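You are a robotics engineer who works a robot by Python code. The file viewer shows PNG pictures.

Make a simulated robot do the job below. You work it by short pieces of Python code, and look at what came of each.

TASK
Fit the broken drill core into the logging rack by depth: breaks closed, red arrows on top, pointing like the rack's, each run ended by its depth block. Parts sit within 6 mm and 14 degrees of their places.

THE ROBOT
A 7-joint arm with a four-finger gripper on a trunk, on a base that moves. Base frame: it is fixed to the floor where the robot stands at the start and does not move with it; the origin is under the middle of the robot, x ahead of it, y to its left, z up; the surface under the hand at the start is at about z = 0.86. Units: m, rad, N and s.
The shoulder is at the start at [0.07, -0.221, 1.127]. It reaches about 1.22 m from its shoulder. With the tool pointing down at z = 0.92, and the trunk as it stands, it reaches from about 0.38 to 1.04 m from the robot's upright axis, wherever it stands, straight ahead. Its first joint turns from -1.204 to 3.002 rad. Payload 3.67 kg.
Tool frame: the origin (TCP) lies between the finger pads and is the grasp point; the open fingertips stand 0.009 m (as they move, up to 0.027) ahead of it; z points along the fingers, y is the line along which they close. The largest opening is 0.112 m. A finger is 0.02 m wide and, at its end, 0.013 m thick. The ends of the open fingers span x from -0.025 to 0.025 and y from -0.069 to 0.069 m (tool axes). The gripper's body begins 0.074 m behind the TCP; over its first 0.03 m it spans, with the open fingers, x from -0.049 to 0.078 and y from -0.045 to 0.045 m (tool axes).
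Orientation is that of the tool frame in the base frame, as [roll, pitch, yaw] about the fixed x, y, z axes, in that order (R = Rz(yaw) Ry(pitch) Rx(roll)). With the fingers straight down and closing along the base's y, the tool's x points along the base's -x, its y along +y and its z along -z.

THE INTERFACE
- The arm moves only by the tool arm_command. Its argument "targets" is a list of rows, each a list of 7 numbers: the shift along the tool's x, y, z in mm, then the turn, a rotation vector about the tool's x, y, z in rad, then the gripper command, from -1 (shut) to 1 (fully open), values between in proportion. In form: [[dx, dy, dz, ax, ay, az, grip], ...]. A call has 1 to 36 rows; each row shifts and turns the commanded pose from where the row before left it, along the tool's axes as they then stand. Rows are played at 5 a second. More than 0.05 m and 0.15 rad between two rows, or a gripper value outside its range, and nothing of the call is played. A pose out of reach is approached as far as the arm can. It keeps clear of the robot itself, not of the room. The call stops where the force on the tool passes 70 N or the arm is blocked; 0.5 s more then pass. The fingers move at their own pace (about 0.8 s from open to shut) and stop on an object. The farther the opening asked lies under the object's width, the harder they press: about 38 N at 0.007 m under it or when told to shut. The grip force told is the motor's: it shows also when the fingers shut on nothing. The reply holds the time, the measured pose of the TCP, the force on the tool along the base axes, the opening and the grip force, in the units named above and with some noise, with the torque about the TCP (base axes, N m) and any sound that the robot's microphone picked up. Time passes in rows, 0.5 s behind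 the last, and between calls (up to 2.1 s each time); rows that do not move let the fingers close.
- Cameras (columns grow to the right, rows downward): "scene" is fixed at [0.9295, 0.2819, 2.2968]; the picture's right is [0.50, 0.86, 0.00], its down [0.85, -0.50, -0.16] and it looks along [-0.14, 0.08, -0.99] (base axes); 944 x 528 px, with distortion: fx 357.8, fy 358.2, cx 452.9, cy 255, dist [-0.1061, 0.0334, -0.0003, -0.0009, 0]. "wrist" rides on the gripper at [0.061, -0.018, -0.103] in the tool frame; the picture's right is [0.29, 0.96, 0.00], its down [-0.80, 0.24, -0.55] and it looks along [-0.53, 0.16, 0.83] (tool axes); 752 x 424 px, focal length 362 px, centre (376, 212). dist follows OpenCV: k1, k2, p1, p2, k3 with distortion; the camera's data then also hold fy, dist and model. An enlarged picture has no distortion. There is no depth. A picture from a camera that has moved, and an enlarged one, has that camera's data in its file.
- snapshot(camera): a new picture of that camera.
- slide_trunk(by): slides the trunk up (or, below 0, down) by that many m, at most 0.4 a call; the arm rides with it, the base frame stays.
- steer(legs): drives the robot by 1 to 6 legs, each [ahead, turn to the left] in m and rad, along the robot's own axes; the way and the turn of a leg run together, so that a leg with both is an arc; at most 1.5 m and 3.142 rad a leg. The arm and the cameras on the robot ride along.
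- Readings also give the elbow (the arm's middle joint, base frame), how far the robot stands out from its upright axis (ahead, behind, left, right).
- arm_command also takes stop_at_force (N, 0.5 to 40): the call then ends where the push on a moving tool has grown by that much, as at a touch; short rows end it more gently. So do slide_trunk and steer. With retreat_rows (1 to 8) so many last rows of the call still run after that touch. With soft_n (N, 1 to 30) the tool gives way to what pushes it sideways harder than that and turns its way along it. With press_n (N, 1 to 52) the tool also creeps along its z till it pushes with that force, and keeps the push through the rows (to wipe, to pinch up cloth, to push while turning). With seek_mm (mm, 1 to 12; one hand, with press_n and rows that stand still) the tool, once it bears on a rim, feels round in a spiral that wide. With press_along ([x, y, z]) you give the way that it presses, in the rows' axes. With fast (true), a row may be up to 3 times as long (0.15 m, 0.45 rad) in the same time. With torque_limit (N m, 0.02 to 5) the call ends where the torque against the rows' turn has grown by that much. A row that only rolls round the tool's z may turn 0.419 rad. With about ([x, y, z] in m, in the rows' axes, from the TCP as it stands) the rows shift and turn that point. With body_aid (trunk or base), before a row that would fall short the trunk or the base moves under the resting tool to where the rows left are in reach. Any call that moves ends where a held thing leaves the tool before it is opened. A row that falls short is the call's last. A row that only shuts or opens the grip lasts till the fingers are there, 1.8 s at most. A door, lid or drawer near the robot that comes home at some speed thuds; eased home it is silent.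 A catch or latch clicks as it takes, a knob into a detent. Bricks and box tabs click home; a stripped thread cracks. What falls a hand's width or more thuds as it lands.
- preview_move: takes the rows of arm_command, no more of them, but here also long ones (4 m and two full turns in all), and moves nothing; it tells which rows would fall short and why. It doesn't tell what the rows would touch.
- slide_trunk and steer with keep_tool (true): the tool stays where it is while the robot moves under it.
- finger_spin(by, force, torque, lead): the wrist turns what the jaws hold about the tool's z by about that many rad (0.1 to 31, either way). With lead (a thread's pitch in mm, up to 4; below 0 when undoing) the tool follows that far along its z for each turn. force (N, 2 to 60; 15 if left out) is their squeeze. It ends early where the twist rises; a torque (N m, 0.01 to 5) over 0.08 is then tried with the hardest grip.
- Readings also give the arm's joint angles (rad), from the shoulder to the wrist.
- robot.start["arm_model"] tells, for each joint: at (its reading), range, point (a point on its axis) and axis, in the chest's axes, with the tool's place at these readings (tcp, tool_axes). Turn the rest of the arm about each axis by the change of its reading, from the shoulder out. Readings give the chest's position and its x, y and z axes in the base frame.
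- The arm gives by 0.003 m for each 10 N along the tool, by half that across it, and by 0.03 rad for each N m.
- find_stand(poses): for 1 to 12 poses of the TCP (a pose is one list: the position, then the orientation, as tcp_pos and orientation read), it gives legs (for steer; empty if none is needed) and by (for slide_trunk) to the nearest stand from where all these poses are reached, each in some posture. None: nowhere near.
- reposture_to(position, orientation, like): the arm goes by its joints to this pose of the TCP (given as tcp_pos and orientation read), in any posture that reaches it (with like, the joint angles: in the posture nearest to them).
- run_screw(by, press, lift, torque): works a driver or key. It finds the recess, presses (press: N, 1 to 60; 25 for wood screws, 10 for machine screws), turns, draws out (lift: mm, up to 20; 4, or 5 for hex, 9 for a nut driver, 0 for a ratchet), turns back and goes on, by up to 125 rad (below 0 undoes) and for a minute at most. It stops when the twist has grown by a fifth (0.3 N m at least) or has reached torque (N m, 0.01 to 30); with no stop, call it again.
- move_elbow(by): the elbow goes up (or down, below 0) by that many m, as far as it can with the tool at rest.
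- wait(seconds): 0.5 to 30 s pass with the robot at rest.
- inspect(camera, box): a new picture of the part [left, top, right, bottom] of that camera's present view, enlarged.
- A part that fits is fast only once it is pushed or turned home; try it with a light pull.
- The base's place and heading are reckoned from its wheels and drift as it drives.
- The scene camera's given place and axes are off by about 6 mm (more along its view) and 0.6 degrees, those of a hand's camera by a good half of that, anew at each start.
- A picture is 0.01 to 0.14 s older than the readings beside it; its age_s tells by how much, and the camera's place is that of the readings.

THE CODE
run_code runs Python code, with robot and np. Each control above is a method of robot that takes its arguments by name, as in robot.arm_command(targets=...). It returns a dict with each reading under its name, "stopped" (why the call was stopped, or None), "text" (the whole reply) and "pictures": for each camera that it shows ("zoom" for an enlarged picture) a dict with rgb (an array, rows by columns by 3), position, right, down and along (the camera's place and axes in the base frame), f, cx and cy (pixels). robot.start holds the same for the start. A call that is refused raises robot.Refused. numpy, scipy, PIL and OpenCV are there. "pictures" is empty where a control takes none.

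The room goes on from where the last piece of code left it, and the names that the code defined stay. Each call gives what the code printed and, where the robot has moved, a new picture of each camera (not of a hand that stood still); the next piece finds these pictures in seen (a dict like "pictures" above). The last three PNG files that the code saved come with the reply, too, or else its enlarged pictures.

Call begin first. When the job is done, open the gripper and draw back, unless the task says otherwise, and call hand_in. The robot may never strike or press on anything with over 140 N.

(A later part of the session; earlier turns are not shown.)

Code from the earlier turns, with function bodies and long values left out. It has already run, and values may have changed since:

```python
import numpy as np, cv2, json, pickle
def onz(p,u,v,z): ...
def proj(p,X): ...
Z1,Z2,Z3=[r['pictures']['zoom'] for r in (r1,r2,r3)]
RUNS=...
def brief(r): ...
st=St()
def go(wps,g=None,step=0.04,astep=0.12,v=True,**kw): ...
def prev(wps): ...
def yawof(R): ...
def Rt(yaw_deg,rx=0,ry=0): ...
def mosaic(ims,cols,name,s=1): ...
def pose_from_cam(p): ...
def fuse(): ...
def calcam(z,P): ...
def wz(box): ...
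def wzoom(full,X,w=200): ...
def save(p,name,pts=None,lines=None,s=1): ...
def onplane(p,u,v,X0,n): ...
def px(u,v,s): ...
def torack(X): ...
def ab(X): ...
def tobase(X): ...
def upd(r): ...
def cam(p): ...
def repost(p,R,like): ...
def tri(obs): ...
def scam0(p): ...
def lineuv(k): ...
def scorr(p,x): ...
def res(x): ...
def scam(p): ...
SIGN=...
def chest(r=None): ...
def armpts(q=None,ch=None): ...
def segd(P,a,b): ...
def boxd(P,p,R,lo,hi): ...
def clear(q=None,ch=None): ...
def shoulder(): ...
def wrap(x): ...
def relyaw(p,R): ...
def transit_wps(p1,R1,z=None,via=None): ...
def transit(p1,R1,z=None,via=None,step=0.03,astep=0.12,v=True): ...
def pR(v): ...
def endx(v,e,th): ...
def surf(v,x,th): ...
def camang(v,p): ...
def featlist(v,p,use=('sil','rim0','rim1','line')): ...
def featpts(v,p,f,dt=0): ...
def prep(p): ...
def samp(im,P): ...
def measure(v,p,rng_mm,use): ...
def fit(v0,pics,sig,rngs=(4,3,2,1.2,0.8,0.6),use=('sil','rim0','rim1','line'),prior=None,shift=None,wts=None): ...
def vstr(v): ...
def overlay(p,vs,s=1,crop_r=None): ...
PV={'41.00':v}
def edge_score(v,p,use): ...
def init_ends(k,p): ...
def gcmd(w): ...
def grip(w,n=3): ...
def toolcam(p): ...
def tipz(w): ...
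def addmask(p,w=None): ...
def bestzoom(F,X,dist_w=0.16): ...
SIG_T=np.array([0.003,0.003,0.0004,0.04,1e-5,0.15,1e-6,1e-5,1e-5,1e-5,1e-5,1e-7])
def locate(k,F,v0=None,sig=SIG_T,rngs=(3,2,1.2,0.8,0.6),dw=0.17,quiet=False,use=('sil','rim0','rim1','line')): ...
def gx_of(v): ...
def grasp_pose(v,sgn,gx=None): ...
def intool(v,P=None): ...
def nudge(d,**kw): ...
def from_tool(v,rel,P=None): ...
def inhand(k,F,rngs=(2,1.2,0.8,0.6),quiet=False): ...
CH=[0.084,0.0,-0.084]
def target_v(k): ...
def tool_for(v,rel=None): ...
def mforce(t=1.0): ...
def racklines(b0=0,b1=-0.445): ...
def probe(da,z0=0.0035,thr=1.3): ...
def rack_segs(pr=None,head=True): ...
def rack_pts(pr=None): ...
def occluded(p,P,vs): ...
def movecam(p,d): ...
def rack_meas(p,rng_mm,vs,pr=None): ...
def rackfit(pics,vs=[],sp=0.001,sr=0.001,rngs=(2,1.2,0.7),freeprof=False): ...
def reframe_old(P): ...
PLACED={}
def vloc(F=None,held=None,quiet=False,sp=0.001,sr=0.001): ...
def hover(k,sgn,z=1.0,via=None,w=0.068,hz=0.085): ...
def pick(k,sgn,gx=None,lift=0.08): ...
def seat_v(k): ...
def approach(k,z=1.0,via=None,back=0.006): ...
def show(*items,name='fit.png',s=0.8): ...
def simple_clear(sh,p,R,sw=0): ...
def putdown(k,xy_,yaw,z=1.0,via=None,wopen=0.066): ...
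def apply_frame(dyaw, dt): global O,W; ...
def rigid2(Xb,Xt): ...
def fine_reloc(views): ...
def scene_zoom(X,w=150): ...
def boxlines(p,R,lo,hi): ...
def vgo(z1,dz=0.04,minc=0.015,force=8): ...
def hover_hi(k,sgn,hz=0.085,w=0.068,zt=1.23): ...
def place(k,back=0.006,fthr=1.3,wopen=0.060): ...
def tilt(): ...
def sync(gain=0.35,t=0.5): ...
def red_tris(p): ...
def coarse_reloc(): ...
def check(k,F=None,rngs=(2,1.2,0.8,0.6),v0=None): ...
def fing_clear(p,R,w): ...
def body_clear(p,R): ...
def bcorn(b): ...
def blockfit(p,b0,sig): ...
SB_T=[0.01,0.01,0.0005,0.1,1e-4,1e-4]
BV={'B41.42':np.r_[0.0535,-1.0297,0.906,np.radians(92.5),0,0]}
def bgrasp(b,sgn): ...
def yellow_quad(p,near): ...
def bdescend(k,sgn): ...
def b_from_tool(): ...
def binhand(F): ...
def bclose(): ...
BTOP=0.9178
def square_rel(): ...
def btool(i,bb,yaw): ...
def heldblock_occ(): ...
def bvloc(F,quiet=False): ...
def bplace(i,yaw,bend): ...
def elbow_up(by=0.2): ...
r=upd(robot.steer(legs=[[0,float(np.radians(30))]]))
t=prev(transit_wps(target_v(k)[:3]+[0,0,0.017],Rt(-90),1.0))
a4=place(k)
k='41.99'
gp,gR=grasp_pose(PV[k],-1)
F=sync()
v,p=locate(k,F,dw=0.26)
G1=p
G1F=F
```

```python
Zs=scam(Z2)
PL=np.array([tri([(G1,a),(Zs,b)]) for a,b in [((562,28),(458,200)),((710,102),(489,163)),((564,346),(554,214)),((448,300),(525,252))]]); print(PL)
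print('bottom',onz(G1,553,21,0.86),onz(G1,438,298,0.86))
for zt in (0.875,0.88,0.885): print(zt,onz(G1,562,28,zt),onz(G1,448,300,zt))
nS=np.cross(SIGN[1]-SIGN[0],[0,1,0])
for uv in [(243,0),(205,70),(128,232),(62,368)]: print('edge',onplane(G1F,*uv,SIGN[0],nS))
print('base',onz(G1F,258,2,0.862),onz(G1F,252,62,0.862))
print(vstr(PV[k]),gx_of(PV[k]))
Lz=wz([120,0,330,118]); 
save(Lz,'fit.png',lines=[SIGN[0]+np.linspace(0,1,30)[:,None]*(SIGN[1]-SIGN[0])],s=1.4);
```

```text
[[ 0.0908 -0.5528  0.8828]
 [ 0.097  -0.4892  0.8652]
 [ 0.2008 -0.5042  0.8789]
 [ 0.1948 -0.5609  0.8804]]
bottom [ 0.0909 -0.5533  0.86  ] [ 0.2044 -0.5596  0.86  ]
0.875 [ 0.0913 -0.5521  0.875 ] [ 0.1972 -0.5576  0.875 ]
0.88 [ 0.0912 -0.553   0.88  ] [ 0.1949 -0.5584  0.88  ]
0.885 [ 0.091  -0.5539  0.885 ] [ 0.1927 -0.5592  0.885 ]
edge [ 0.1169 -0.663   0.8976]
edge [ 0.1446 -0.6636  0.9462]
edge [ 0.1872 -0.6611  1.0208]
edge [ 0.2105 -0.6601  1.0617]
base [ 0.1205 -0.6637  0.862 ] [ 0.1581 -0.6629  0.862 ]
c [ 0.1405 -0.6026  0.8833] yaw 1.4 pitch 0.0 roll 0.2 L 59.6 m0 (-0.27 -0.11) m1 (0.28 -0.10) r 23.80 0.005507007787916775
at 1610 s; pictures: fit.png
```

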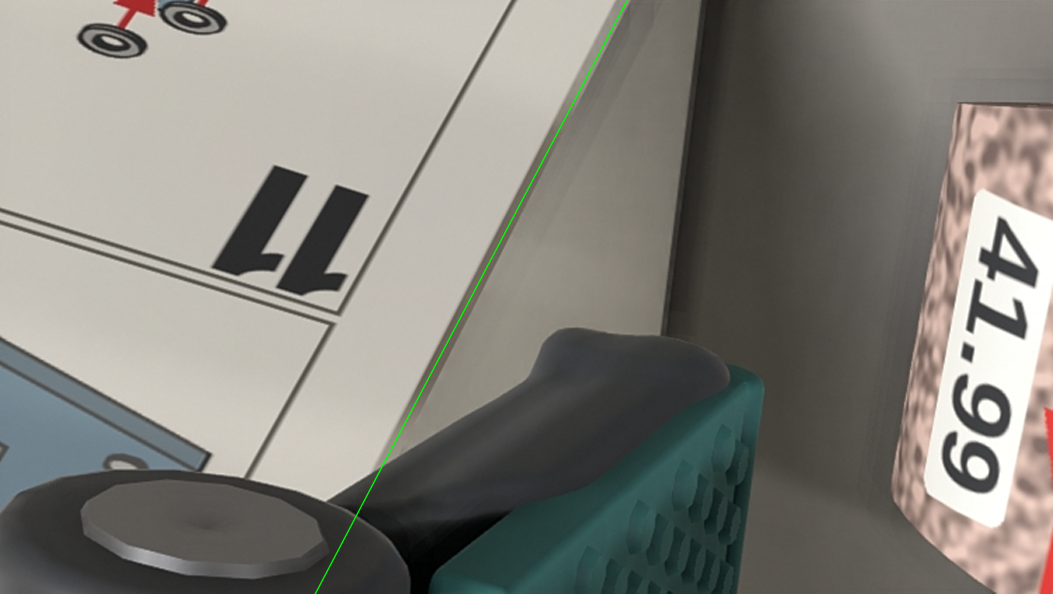

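```python
print(prev(transit_wps(target_v(k)[:3]+[0,0,0.017],Rt(90),1.02)))
grip(0.056); gx=0.0045
def aim(h,off=0.001):
    gp,gR=grasp_pose(PV[k],-1,gx); e=st.est[0]-st.cmd[0]
    r=go([(gp+[0,-off,h]-e*0.5,gR)],step=0.003,stop_at_force=3,v=False)
    if r['stopped']: raise RuntimeError(r['text'])
    F=sync(0.3); v,p=locate(k,F,quiet=True); PV[k]=v; print(h,'in tool',intool(v)[0]*1000,'fing',round(fing_clear(*st.est,0.056)*1000),'body',round(body_clear(*st.est)*1000),st.r['mean force']); return v,p
gp,gR=grasp_pose(PV[k],-1,gx); go([(gp+[0,0,0.12],gR)],step=0.005,v=False); sync()
for h in (0.08,0.045,0.028): a1=aim(h)
show(a1,s=1)
```

```text
every row is in reach
0.08 in tool [ 5.3398  1.1749 96.9728] fing 9 body 19 [0.38, -0.29, -0.08]
0.045 in tool [ 3.8232  0.732  62.9594] fing 9 body 16 [0.01, -0.1, 0.43]
0.028 in tool [ 4.8596  1.4496 45.0802] fing 8 body 15 [-0.45, 0.2, 0.49]
at 1623 s; pictures: scene, wrist, fit.png
```

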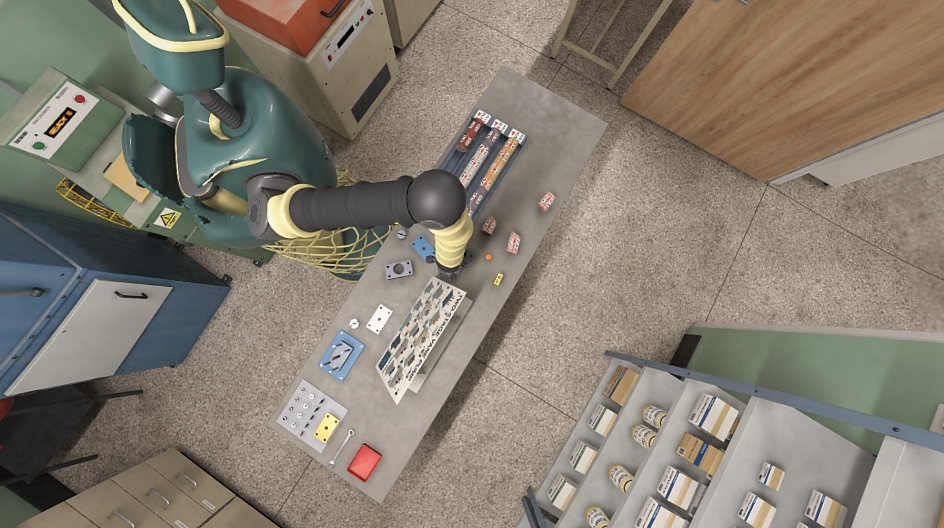

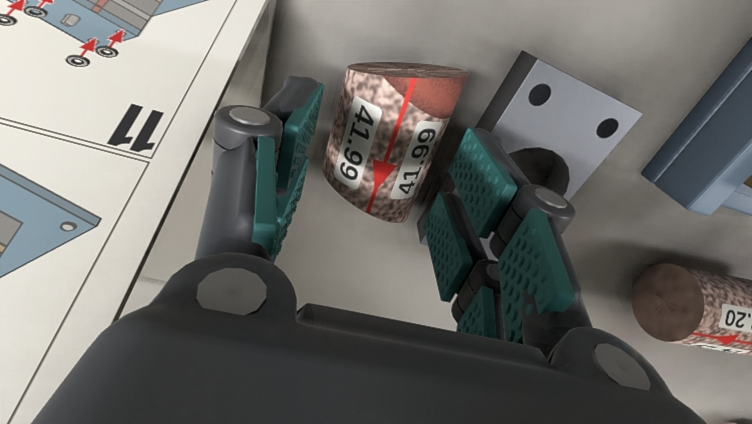

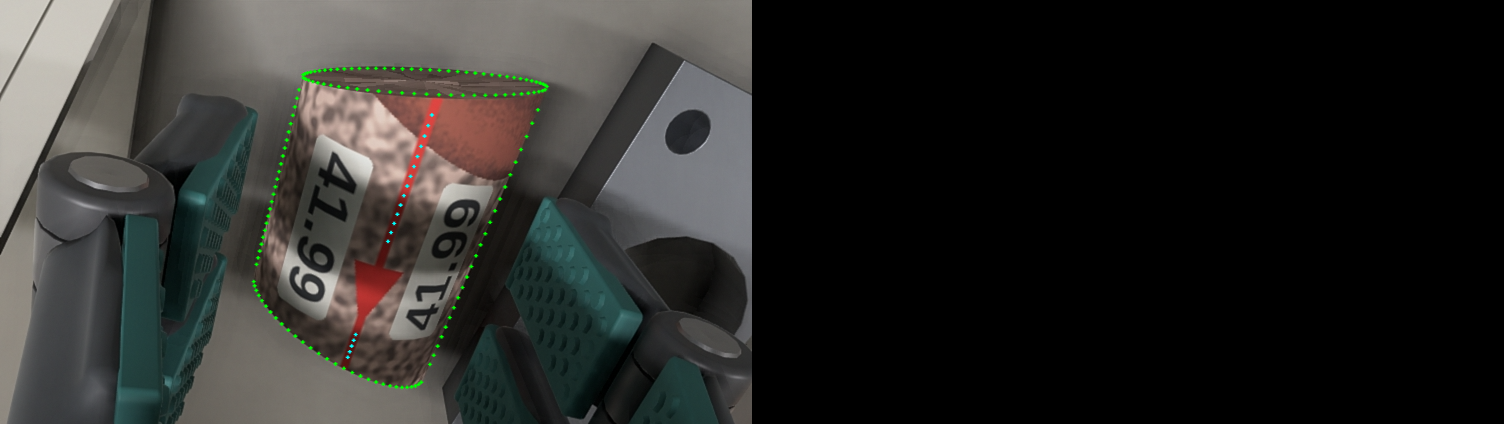

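```python
a1=aim(0.012,0.0007); a1=aim(0.0,0.0005)
d,Rr=intool(a1[0]); st.rel=(np.array([d[0],0,d[2]]),Rr)
grip(0.051,2); r=grip(0.041,3); print('grip',r['width'],r['gripper_force'])
r=nudge([0,0,0.035],step=0.004,v=False); r=nudge([-0.005,0.03,0.045],step=0.008,v=False); F=sync(); print(st.r['mean force'],clear()); a2=inhand(k,F)
transit(st.cmd[0]+[-0.04,0.08,0.02],st.cmd[1],v=False)
a3=approach(k,z=1.0); a4=place(k); brief(st.r); show(a2,a4)
```

```text
0.012 in tool [ 4.4178 -0.3461 28.1394] fing 9 body 16 [0.06, -0.2, -0.06]
0.0 in tool [ 3.3079  1.0741 17.2697] fing 8 body 15 [-0.13, 0.01, -0.25]
grip 0.0476 33.6
[0.06, -0.05, -2.54] {'upper': np.float64(0.462), 'fore': np.float64(0.113), 'wrist': np.float64(0.076), 'body': np.float64(0.043)}
  41.99 c [ 0.1342 -0.573   0.9627] yaw 1.5 pitch 0.1 roll -0.7 sil1:1/3 rim0:46/63 rim1:21/21 line0:19/19
  in hand mm [ 3.6892 -0.382  17.3967] yaw,pitch,roll [179.9695   0.0062  -0.8241]
  in hand mm [ 3.6944 -0.6402 17.1153] yaw,pitch,roll [179.8913   0.0346  -1.2436]
  vloc shift mm [ 0.5362 -0.0064 -0.1877] rot mrad [-0.0519 -0.0321 -0.0327] [(59, 59)]
  vis [ 0.2518 -5.7244  4.3226] f0 [-0.0902 -0.0192 -2.79  ]
  touch after 7 steps [[-0.1, 0.2, -0.1], [0.1, -0.1, 0.0], [0.5, -2.4, 0.2]] vis [-0.9015  1.5937  1.0797]
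  down [[0.0, -1.1, 2.4], [-0.0, -1.0, 2.7]]
  PLACED 41.99 off mm [0.1887 0.3267 0.0056] deg [ 0.0573 -0.5456  0.3106] sil-1:20/24 sil1:21/24 rim0:28/31 rim1:31/31 line0:19/19
t=1662.3 stopped: None | ab [-0.0837 -0.1823  0.9678] F [0.4 0.2 0.5] w 0.06 gf 0.1 | q [ 2.217 -0.351  0.281  1.866 -0.145 -0.3    2.929] cz 1.373
at 1662 s; pictures: scene, wrist, fit.png
```

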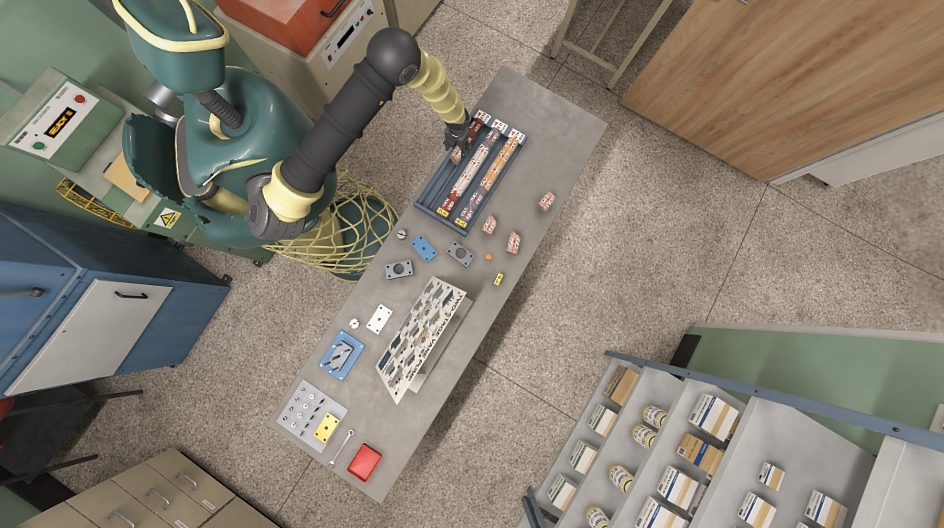

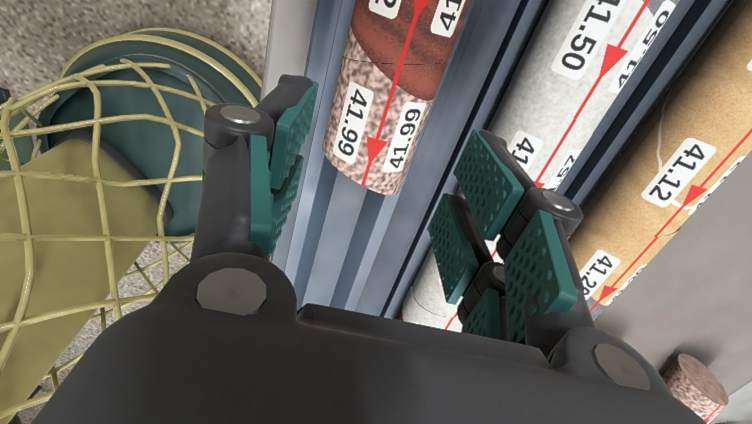

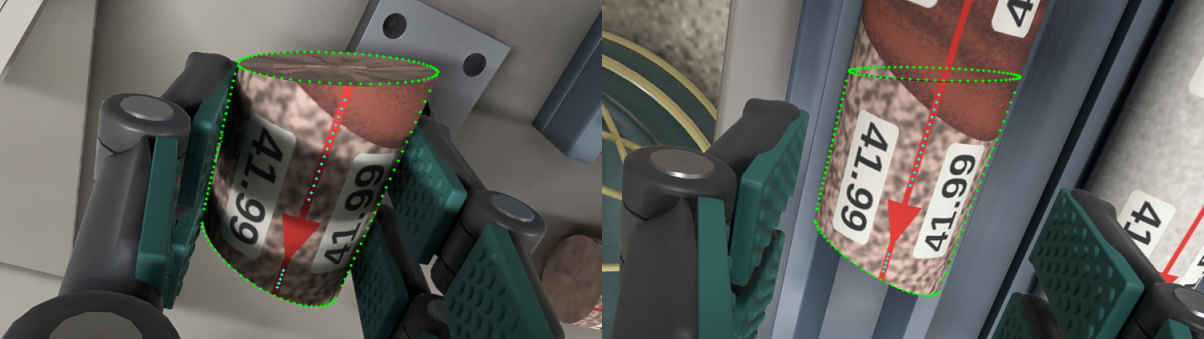

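```python
k='42.05'
a1=hover(k,+1); a2=pick(k,+1); a3=approach(k); a4=place(k); brief(st.r); show(a2,a4)
```

```text
42.05 c [ 0.3338 -0.1579  0.883 ] yaw 85.0 pitch -0.0 roll 0.2 sil-1:16/24 sil1:15/24 rim0:31/31 rim1:55/56 line0:19/19
  moved from scene estimate [ 0.5173  0.8042 -0.5999]
  42.05 c [ 0.3333 -0.1587  0.8827] yaw 84.9 pitch -0.0 roll 0.3 sil-1:24/24 sil1:23/23 rim0:17/20 rim1:62/68 line0:19/19
  in tool [-1.1397 -0.9485 17.5066]
  grip 0.0478 33.9
  load [0.09, 0.21, -3.13] w 0.0478
  42.05 c [ 0.3335 -0.1573  0.9623] yaw 85.0 pitch -0.1 roll 0.0 sil-1:5/5 sil1:2/2 rim0:17/19 rim1:55/60 line0:19/19
  in hand mm [-0.7135  0.0716 17.6668] yaw,pitch,roll [-0.1445  0.0092 -0.1246]
  !dev [ 1.3582  0.61   -2.9197] tilt 0.02
  in hand mm [-0.7397  0.0779 17.6801] yaw,pitch,roll [-0.0966  0.0023 -0.155 ]
  !dev [-1.1789 -0.2471  3.6362] tilt 0.02
  vloc shift mm [ 0.1441  0.0156 -0.1846] rot mrad [ 0.0941  0.1559 -0.2579] [(56, 59)]
  vis [ 0.1909 -5.9343  3.5161] f0 [-0.1501  0.1843 -3.37  ]
  touch after 10 steps [[0.3, -1.1, 0.5], [-0.0, -0.6, 0.6], [0.6, -3.6, 0.9]] vis [-0.7296  3.0332  1.5282]
  down [[0.0, -3.8, 1.5], [0.0, -1.6, 1.1], [0.1, -1.4, 0.9], [0.1, -0.9, 1.1], [0.5, -3.4, 3.6], [-0.4, -1.1, 4.0]]
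  !dev [ 1.5394 -3.0457 -2.1796] tilt 0.01
  PLACED 42.05 off mm [-0.1882  0.6962 -1.5143] deg [ 0.1021 -0.5535  0.1793] sil-1:21/24 sil1:21/24 rim0:22/31 rim1:30/31 line0:19/19
t=1714.1 stopped: None | ab [-0.0826 -0.2453  0.9656] F [ 1.3 -0.2  0.5] w 0.06 gf 0.0 | q [ 2.089  0.063  0.536  2.005 -1.274 -0.511  0.677] cz 1.371
at 1714 s; pictures: scene, wrist, fit.png
```

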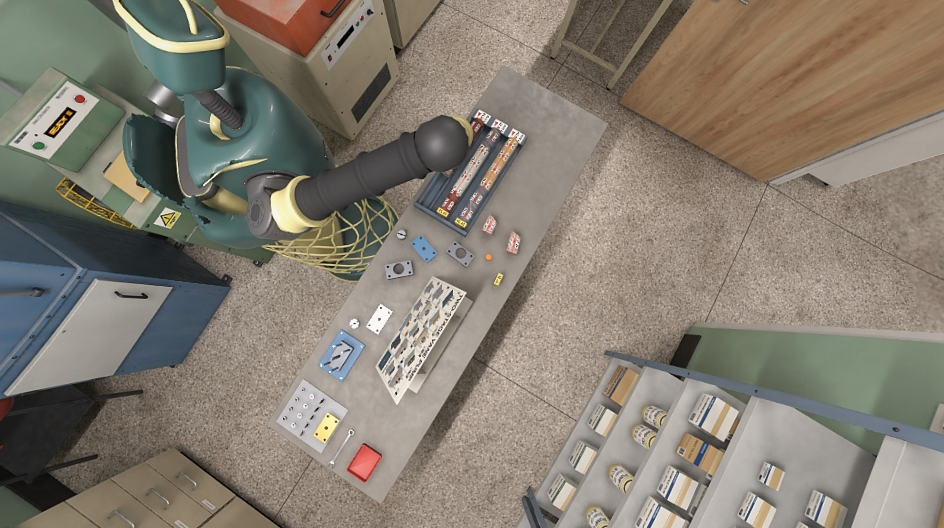

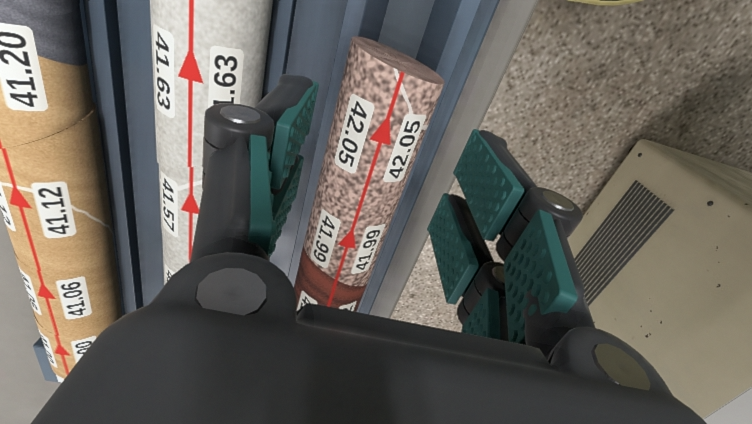

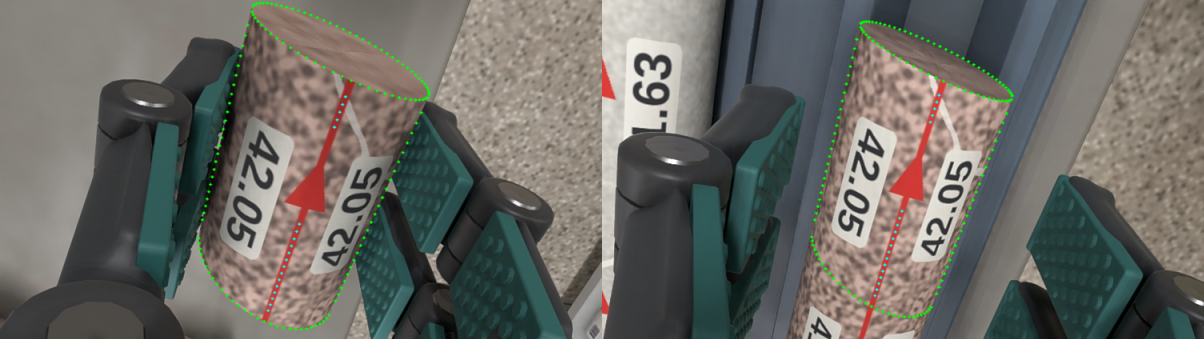

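```python
k='42.12'
a1=hover(k,+1); a2=pick(k,+1); a3=approach(k); a4=place(k); brief(st.r); show(a2,a4)
```

```text
!dev [-1.1628  4.3715  2.2868] tilt 0.03
  42.12 c [ 0.3062 -0.3804  0.8839] yaw 106.7 pitch 0.0 roll 0.4 sil-1:24/24 sil1:17/21 rim0:24/25 rim1:36/39 line0:19/19
  moved from scene estimate [0.9676 1.6114 0.2939]
  42.12 c [ 0.3055 -0.3802  0.8841] yaw 106.7 pitch 0.0 roll 0.4 sil-1:22/24 sil1:18/18 rim0:15/18 rim1:39/41 line0:19/19
  in tool [ 0.8913 -1.0708 15.6002]
  grip 0.0477 29.5
  load [-0.19, 0.23, -3.93] w 0.0477
  42.12 c [ 0.3041 -0.38    0.9637] yaw 106.8 pitch 0.0 roll 0.6 sil-1:5/5 sil1:3/3 rim0:11/17 rim1:32/33 line0:19/19
  in hand mm [-0.2516 -0.0211 16.0714] yaw,pitch,roll [-0.1064 -0.1173  0.4744]
  in hand mm [-0.2367 -0.0632 16.0606] yaw,pitch,roll [-0.094  -0.1062  0.5391]
  vloc shift mm [-0.067   0.0227 -0.1513] rot mrad [ 0.1523  0.1207 -0.2797] [(51, 52)]
  vis [ 1.1713 -5.4045  4.3606] f0 [-0.0606 -0.1948 -3.75  ]
  touch after 10 steps [[-0.0, 0.2, -0.1], [-0.2, -0.5, 0.8], [-0.1, -3.1, 0.9]] vis [-0.1535  2.3763  1.0514]
  down [[0.0, -3.2, 1.8], [-0.1, -3.8, 1.7], [-1.2, -1.0, 3.7]]
  PLACED 42.12 off mm [ 0.2407  1.8671 -0.2832] deg [0.2042 0.0967 0.3527] sil-1:21/24 sil1:19/23 rim0:18/31 rim1:24/26 line0:19/19
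t=1763.8 stopped: None | ab [-0.085  -0.3171  0.9662] F [ 0.7  0.1 -0.1] w 0.0599 gf 0.0 | q [ 2.166  0.003  0.393  2.154 -1.415 -0.321  0.84 ] cz 1.377
at 1764 s; pictures: scene, wrist, fit.png
```

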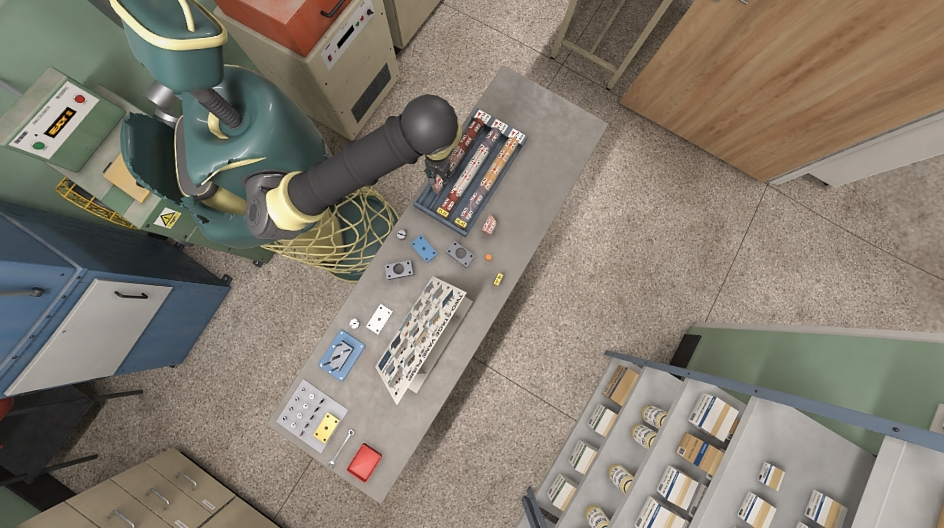

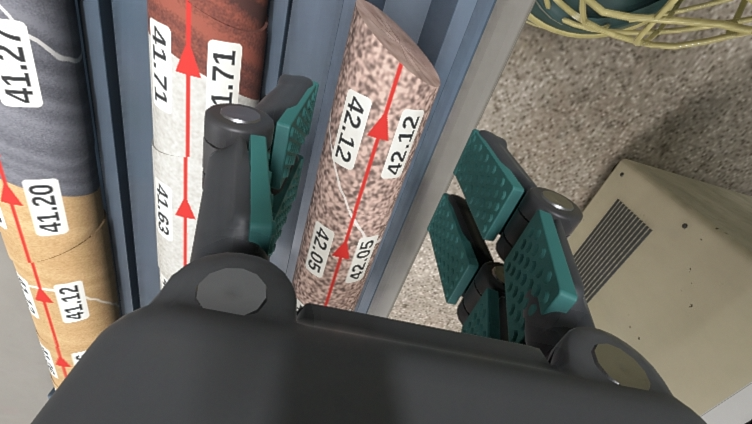

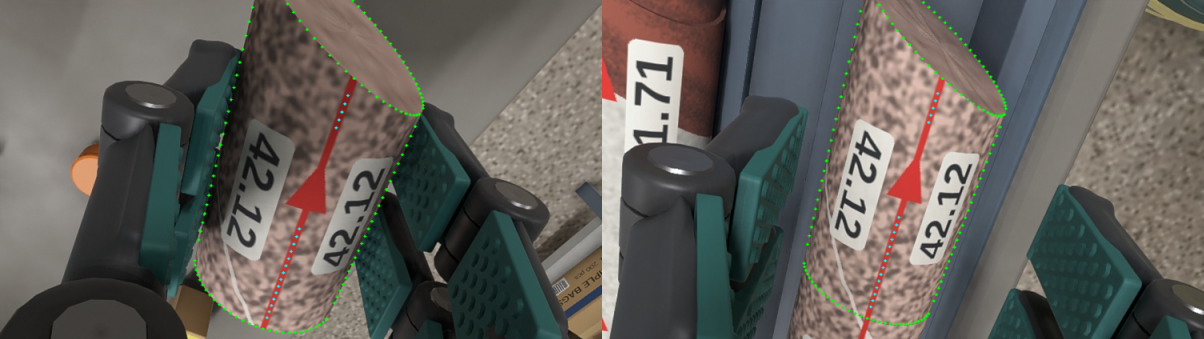

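```python
k='42.20'
a1=hover(k,+1,w=0.064); t=prev(transit_wps(target_v(k)[:3]+[0,-0.015,0.017],Rt(-90),1.0)); print(t)
if t.startswith('every'):
    a2=pick(k,+1); a3=approach(k); brief(st.r); a4=place(k); brief(st.r); show(a2,a4)
```

```text
42.20 c [ 0.1853 -0.372   0.8829] yaw -85.4 pitch 0.0 roll 0.3 sil-1:20/24 sil1:23/24 rim0:27/29 rim1:66/69 line0:19/19
  moved from scene estimate [-0.4885  1.3268 -0.6603]
every row is in reach
  42.20 c [ 0.185  -0.3727  0.8829] yaw -85.4 pitch 0.0 roll 0.3 sil-1:23/24 sil1:20/21 rim0:18/18 rim1:64/68 line0:19/19
  in tool [-9.431   0.3588 16.1523]
  grip 0.0472 29.7
  load [-0.23, 0.08, -2.56] w 0.0472
  42.20 c [ 0.1865 -0.3728  0.9631] yaw -85.4 pitch 0.1 roll 0.6 sil-1:8/8 rim0:17/17 rim1:47/47 line0:19/19
  in hand mm [-9.3788  0.0384 16.2473] yaw,pitch,roll [ 0.0433 -0.0391  0.5265]
  in hand mm [-9.3502  0.0358 16.2075] yaw,pitch,roll [ 0.074  -0.0705  0.5308]
t=1781.8 stopped: None | ab [-0.0828 -0.4022  0.9704] F [ 0.5  0.2 -3.2] w 0.0472 gf 29.4 | q [ 2.168  0.148  0.361  2.316 -1.82  -0.386  1.14 ] cz 1.377
  vloc shift mm [ 0.29   -0.2435 -0.3751] rot mrad [ 0.0327 -0.0738 -0.1435] [(47, 48)]
  vis [-0.983  -6.2193  3.4566] f0 [ 0.1381 -0.0183 -2.85  ]
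  touch after 8 steps [[0.0, 0.2, 0.1], [-0.0, -0.1, 0.5], [-0.5, -2.0, 0.2]] vis [0.0189 1.9638 2.3275]
  down [[-1.0, -2.9, 1.6], [-0.8, -1.5, 1.5], [-0.9, -1.1, 0.8], [-0.5, -1.7, 1.3], [-1.0, -3.1, 1.6], [-0.9, -1.0, 3.3]]
  PLACED 42.20 off mm [-0.4651  2.9854 -1.5245] deg [-0.0201  0.6306  0.0433] sil-1:21/24 sil1:23/24 rim0:23/32 rim1:32/32 line0:19/19
t=1807.0 stopped: None | ab [-0.0815 -0.3955  0.9665] F [ 0.2 -0.5  0.9] w 0.0601 gf 0.1 | q [ 2.161  0.134  0.361  2.302 -1.817 -0.377  1.14 ] cz 1.377
at 1807 s; pictures: scene, wrist, fit.png
```

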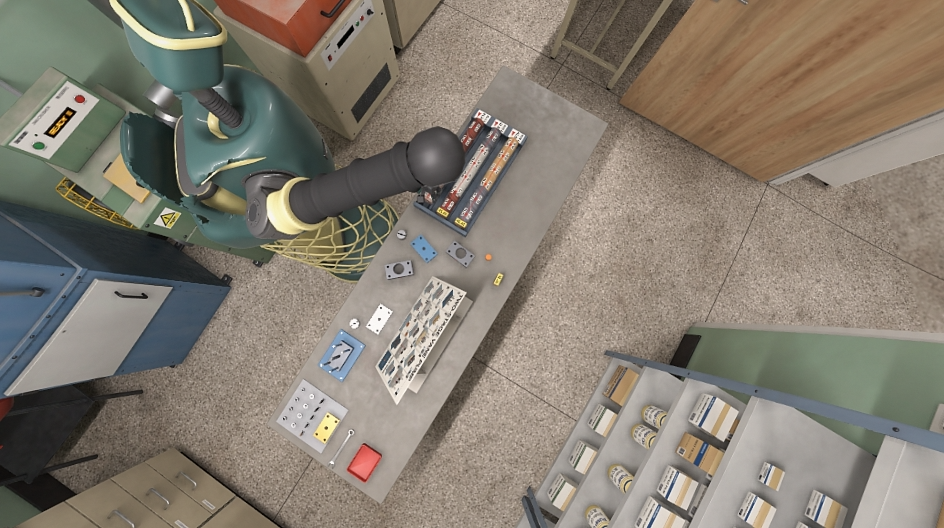

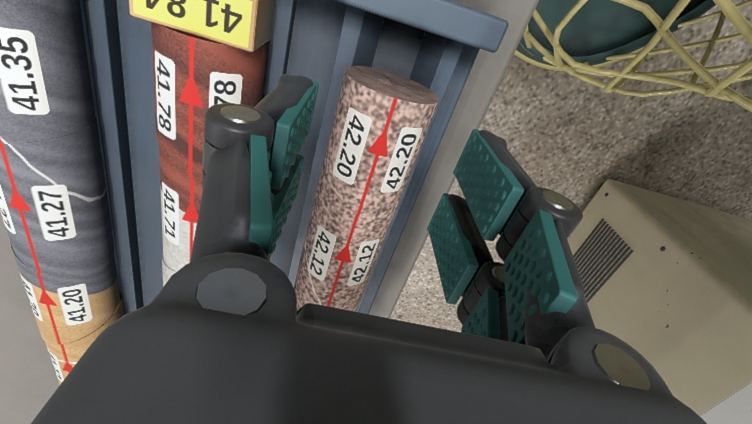

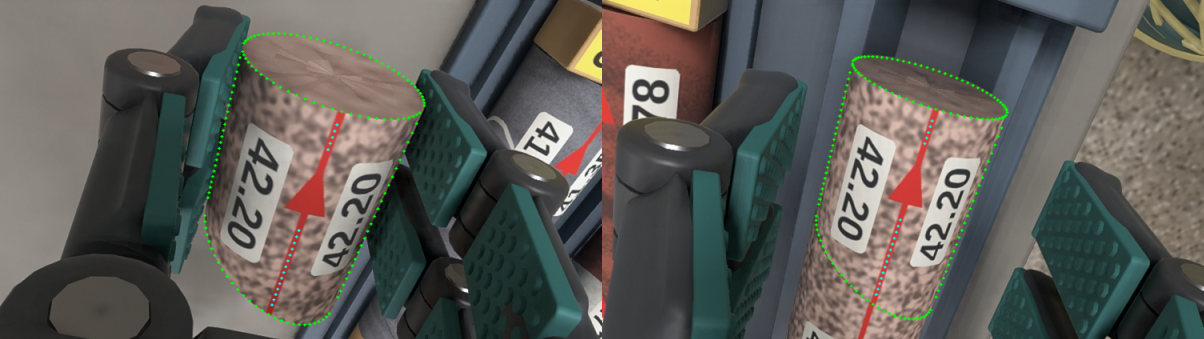

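```python
k='B42.26'; grip(0.064); gp,gR=bgrasp(BV[k],-1); print(np.degrees(yawof(gR)))
transit(gp+[0,0,0.06],gR,z=1.03,v=False); F=sync(); print(clear()); p=bestzoom(F,BV[k][:3],0.14); BV[k]=blockfit(p,BV[k],SB_T)
b,p1=bdescend(k,-1); rel0=st.rel; b,p2=bclose(); rel1=st.rel
st.rel=(np.r_[(rel0[0][0]+rel1[0][0])/2,0,(rel0[0][2]+rel1[0][2])/2],rel1[1]); square_rel(); rel=st.rel
bend=-0.4174
tp,tR=btool(2,(bend-0.4447)/2,0.0); print(tp,np.degrees(yawof(tR)))
transit(tp+[0,0,0.06],tR,z=1.03,v=False); F=sync(); binhand(F); print('kept',rel[0]*1000); st.rel=rel; brief(st.r); print(prev([(tp,tR)]))
P=bvloc(F); Fc=calcam(F,P); print('vis',(P[0]-tp)*1000)
save(Fc,'fit.png',lines=racklines(-0.40,-0.4447)+[[[-0.125,-0.4447,0.8977],[0.125,-0.4447,0.8977]]],s=1.3);
```

```text
-175.37779072831313
{'upper': np.float64(0.399), 'fore': np.float64(0.117), 'wrist': np.float64(0.096), 'body': np.float64(0.064)}
  block top [ 0.3258 -0.5392  0.9059] yaw -85.0 pitch -0.0 roll -0.0 rms px 0.59
  block top [ 0.3253 -0.5391  0.9061] yaw -85.3 pitch 0.0 roll 0.0 rms px 0.50
  in tool [ 0.3536  0.5466 12.8717] {'upper': np.float64(0.364), 'fore': np.float64(0.092), 'wrist': np.float64(0.1), 'body': np.float64(0.07)}
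  block top [ 0.3259 -0.5396  0.9064] yaw -85.2 pitch -0.0 roll 0.0 rms px 0.29
  in tool [-0.2424 -0.1088 13.7775]
  grip 0.0471 19.1
  w 0.0471 18.6
  block top [ 0.3256 -0.5385  0.9614] yaw -85.4 pitch -0.1 roll 0.6 rms px 0.14
  in hand [-0.3941 -0.0475 13.5801]
[-0.084  -0.4314  0.9315] -89.6122516663491
  block top [-0.0837 -0.43    0.9776] yaw 0.2 pitch 0.3 roll 0.5 rms px 0.48
  in hand [-0.6055  0.0617 14.0434]
kept [-0.3183  0.     13.6788]
t=1828.4 stopped: None | ab [-0.0837 -0.4293  0.9922] F [0.5 0.3 0.4] w 0.0471 gf 19.2 | q [ 2.229  0.155  0.33   2.382 -1.864 -0.37   1.173] cz 1.377
every row is in reach
  vloc shift mm [0.0749 0.7191 0.2767] rot mrad [ 0.1912  0.0244 -0.3994] [(50, 51)]
vis [ 0.4916  1.4639 60.4041]
at 1828 s; pictures: scene, wrist, fit.png
```

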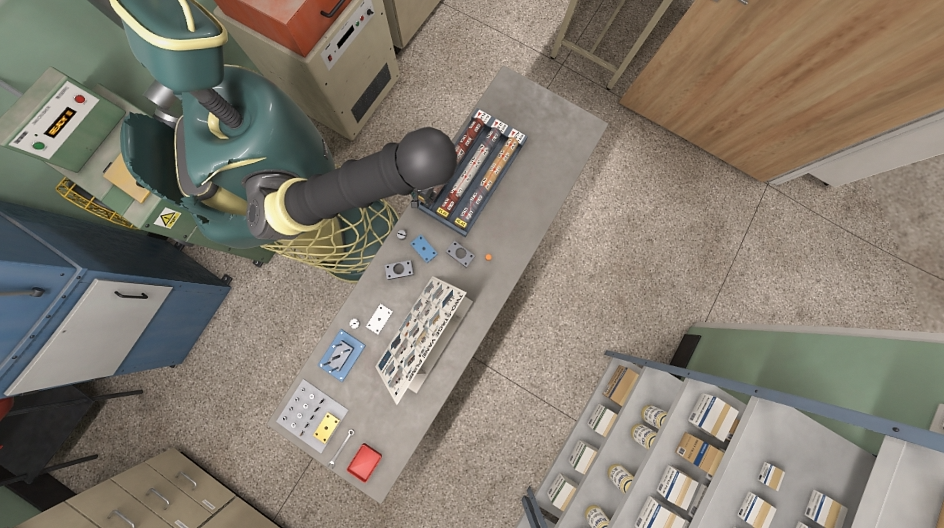

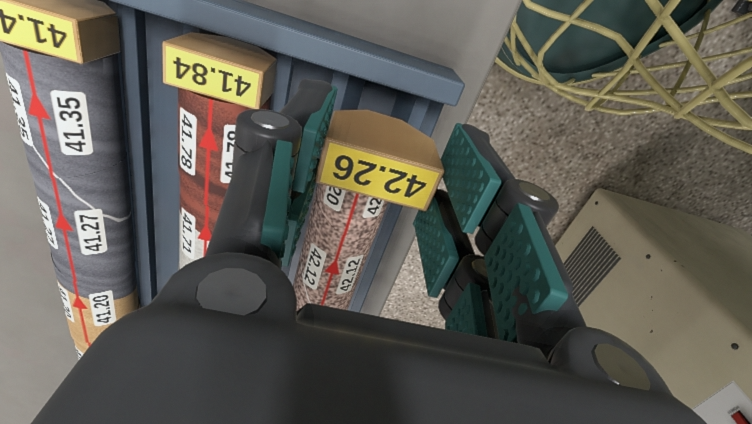

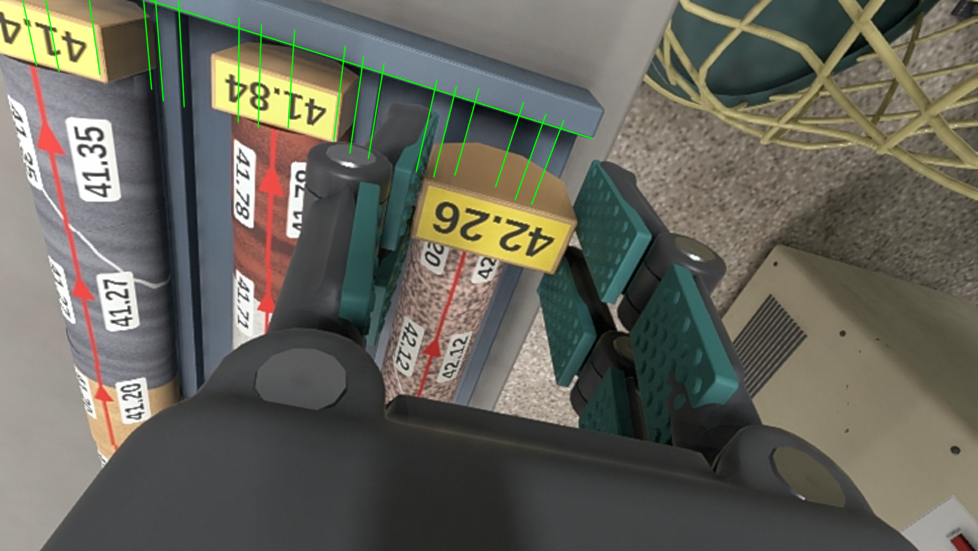

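```python
b,p=bplace(2,0.0,bend); BV[k]=b; save(p,'fit.png',pts=bcorn(b));
```

```text
vis [-0.6863 -1.0007 28.1561]
  vis [ 0.2331 -0.6556  3.531 ]
  touch 4 [[0.0, -0.1, -0.2], [0.2, -0.1, -0.0], [-0.2, -1.2, 0.1]] vis [-1.0315 -0.3946  1.9336]
  down [[-0.7, -1.7, 0.2], [-0.0, -0.6, 0.3], [-0.3, -0.5, 0.4], [-0.5, 0.4, 0.6], [-1.2, -0.0, 3.5]]
  block top [-0.0835 -0.4273  0.9184] yaw 0.3 pitch 0.2 roll 0.8 rms px 0.50
  BLOCK off mm [0.5091 2.7403 0.6423]
at 1854 s; pictures: scene, wrist, fit.png
```

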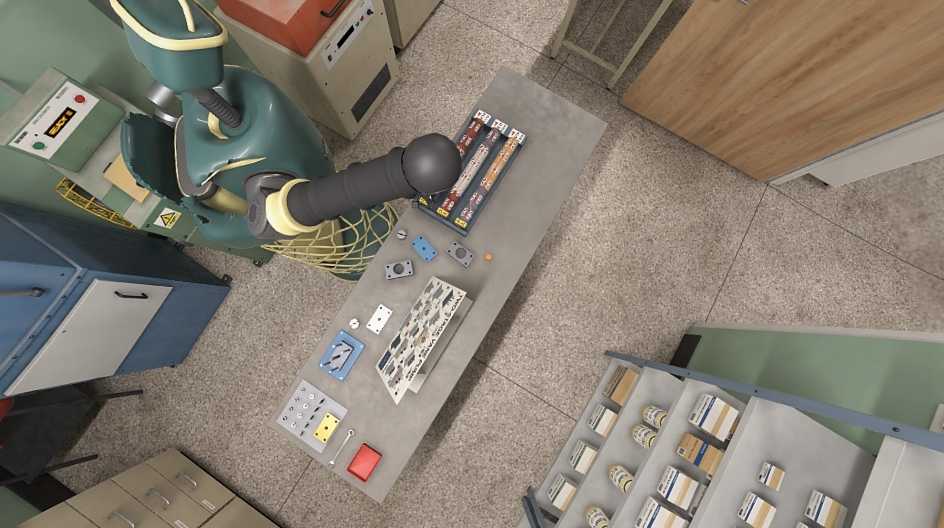

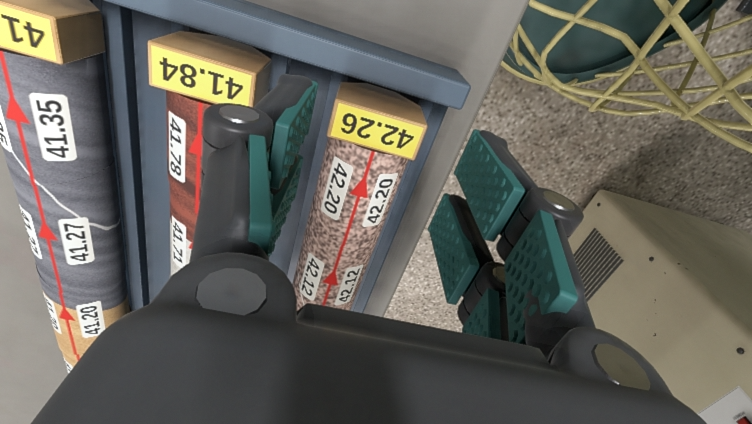

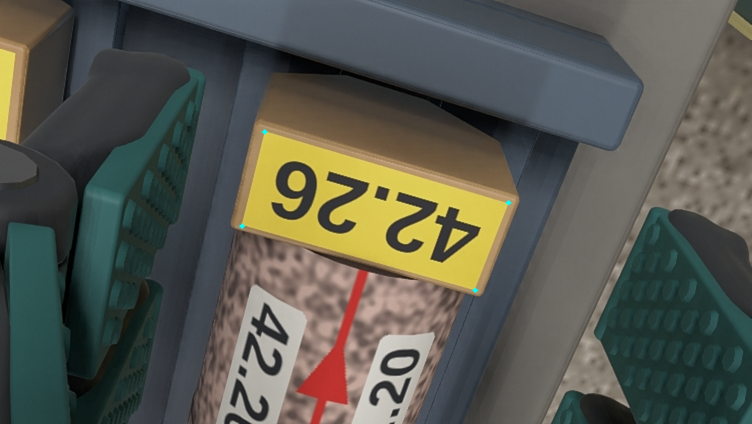

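```python
transit([0.0,-0.38,1.06],Rt(-100),z=1.06,v=False); grip(0.112)
INS=[]
for bb in (-0.385,-0.27,-0.16,-0.05):
    transit([0.02,bb-0.01,1.07],Rt(-107),v=False); F=sync(); P=vloc(F,None,True); st.est=P
    INS.append(addmask(wz([225,20,535,195])))
def ortho(p,b0,b1,s=4500,z=0.917):
    bs=np.arange(b0,b1,-1/s); as_=np.arange(0.13,-0.13,-1/s); Bm,Am=np.meshgrid(bs,as_); X=np.stack([Am,Bm,np.full_like(Am,z)],-1)
    U=proj(p,X.reshape(-1,3)).reshape(*Am.shape,2).astype(np.float32); return cv2.remap(p['rgb'],U[...,0],U[...,1],cv2.INTER_LINEAR)
mosaic([p['rgb'] for p in INS],2,'fit.png')
```

```text
at 1865 s; pictures: scene, wrist, fit.png
```

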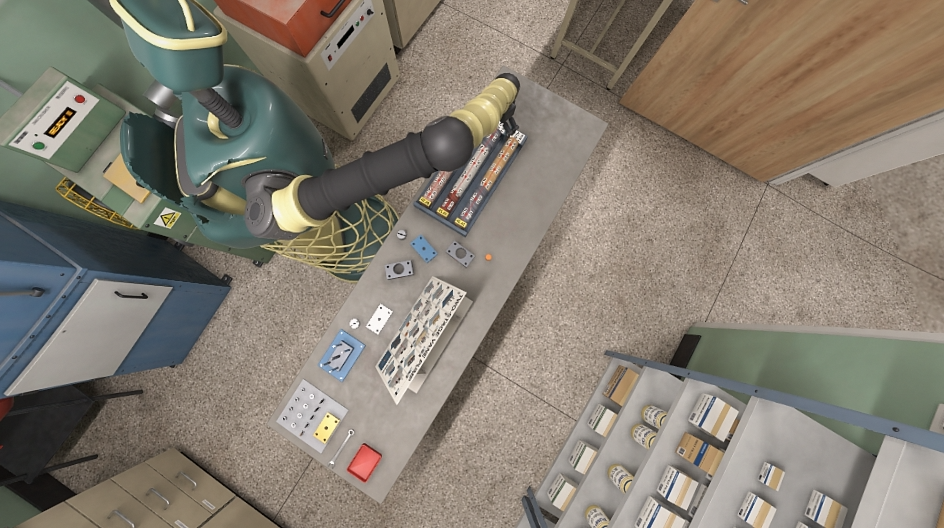

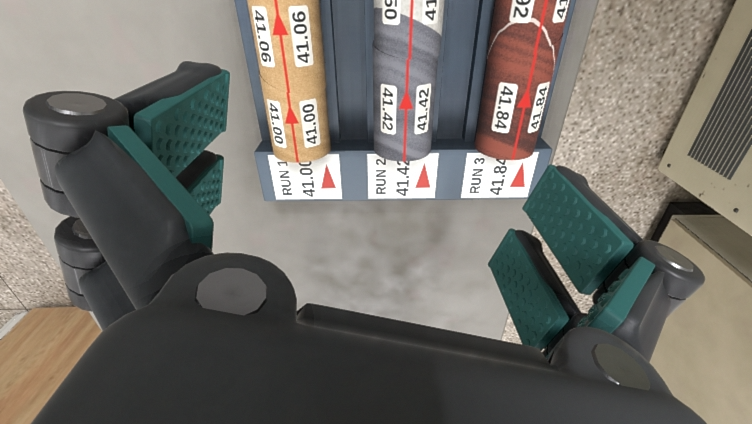

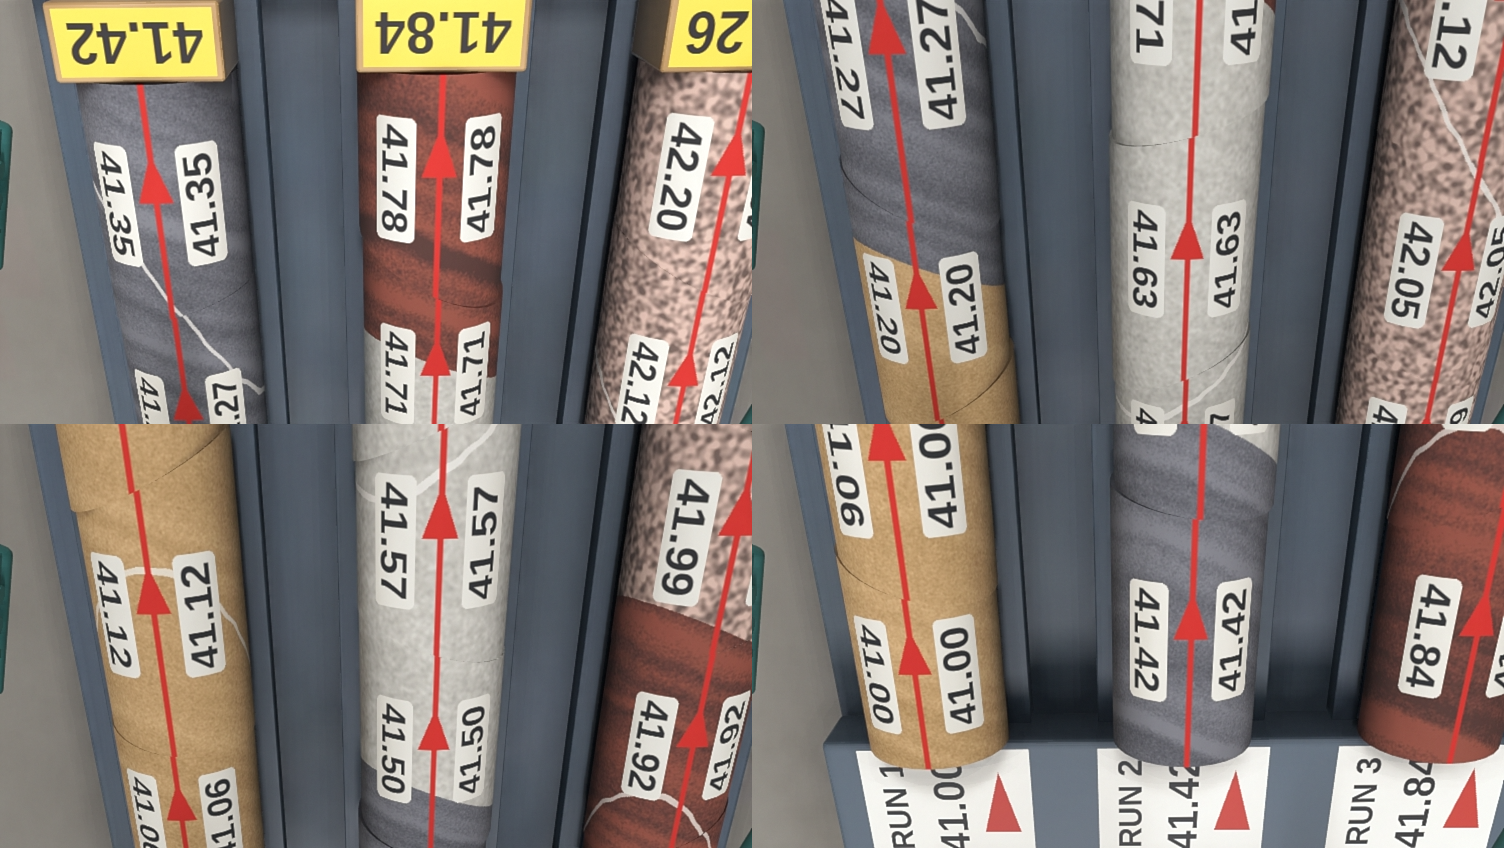

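```python
FIN={}
sigF=SIG_T.copy(); sigF[2]=0.0003; sigF[4]=0.005
for run in RUNS:
    for kk in run[:6]:
        v0=PLACED[kk].copy(); v0[2]=0.8955; v0[4]=0
        p=min(INS,key=lambda p:abs(proj(p,v0[:3]+[0,0,0.02])[1]-200)); v,info=fit(v0,[p],sigF,rngs=(1.5,1,0.7),use=('sil','rim0','rim1','line','noface')); t=target_v(kk); FIN[kk]=v
        print(kk,'off mm',np.round((v[:3]-t[:3])*1000,1),'deg',np.round(np.degrees(wrap(v[3:6]-t[3:6])),1))
transit([0.015,-0.455,1.06],Rt(-107),z=1.07,v=False); F=sync(); P=vloc(F,None); st.est=P; F=calcam(F,P)
for i,kk in enumerate(('B41.42','B41.84','B42.26')):
    b0=np.r_[CH[i],-0.4275,BTOP,0,0,0]; p=bestzoom(F,b0[:3],0.13); b=blockfit(p,b0,[0.005,0.005,0.0003,0.1,0.01,0.02]); print(kk,np.round((b[:3]-[CH[i],-0.43,BTOP])*1000,1))
save(wz([215,30,555,222]),'fit.png',s=1.5);
```

```text
41.00 off mm [ 0.5  0.6 -0.6] deg [-0.  -0.2  0.5]
41.06 off mm [-0.4  0.7 -0.3] deg [0.1 0.  0.2]
41.12 off mm [-0.9  0.9 -0.5] deg [0.2 0.7 0.4]
41.20 off mm [-0.2  1.9 -0.2] deg [-0.1 -0.1  0. ]
41.27 off mm [-1.3  3.5  0.5] deg [ 0.1 -0.1 -0.7]
41.35 off mm [ 0.3  3.9 -0.8] deg [-0.1 -0.3  1.9]
41.42 off mm [0.4 0.1 0.4] deg [ 0.1 -0.6  0.3]
41.50 off mm [-1.   1.2 -0.6] deg [-0.  -0.1  0.2]
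41.57 off mm [-0.7  1.8 -0.8] deg [-0.   0.2  0.2]
41.63 off mm [ 0.   2.6 -1.3] deg [ 0.  -0.2  0.3]
41.71 off mm [-0.9  2.4 -0.8] deg [ 0.1 -0.1  0.3]
41.78 off mm [ 0.1  2.6 -0.8] deg [-0.1  0.   0.4]
41.84 off mm [-0.8  0.  -0.4] deg [ 0.3 -0.3  0.5]
41.92 off mm [ 1.2 -0.   0.6] deg [-0.1  0.2  2.7]
41.99 off mm [ 0.1  0.6 -0. ] deg [-0.  0.  0.]
42.05 off mm [-0.1  0.4 -0.3] deg [-0.1  0.1  0. ]
42.12 off mm [-0.1  1.8 -0.7] deg [ 0.1 -0.1  0.1]
42.20 off mm [-0.3  3.  -0.2] deg [ 0.  -0.  -0.1]
  vloc shift mm [-1.0758 -0.0096 -1.0199] rot mrad [-0.3118  0.4076 -1.2663] [(179, 220)]
  block top [ 0.0831 -0.426   0.9178] yaw 0.0 pitch 0.0 roll -0.1 rms px 0.45
B41.42 [-0.9  4.   0. ]
  block top [ 0.     -0.4277  0.9177] yaw -0.5 pitch -0.2 roll 0.8 rms px 0.29
B41.84 [ 0.   2.3 -0.1]
  block top [-0.0833 -0.4268  0.9178] yaw -0.3 pitch -0.3 roll 0.3 rms px 0.25
B42.26 [0.7 3.2 0. ]
at 1869 s; pictures: scene, wrist, fit.png
```

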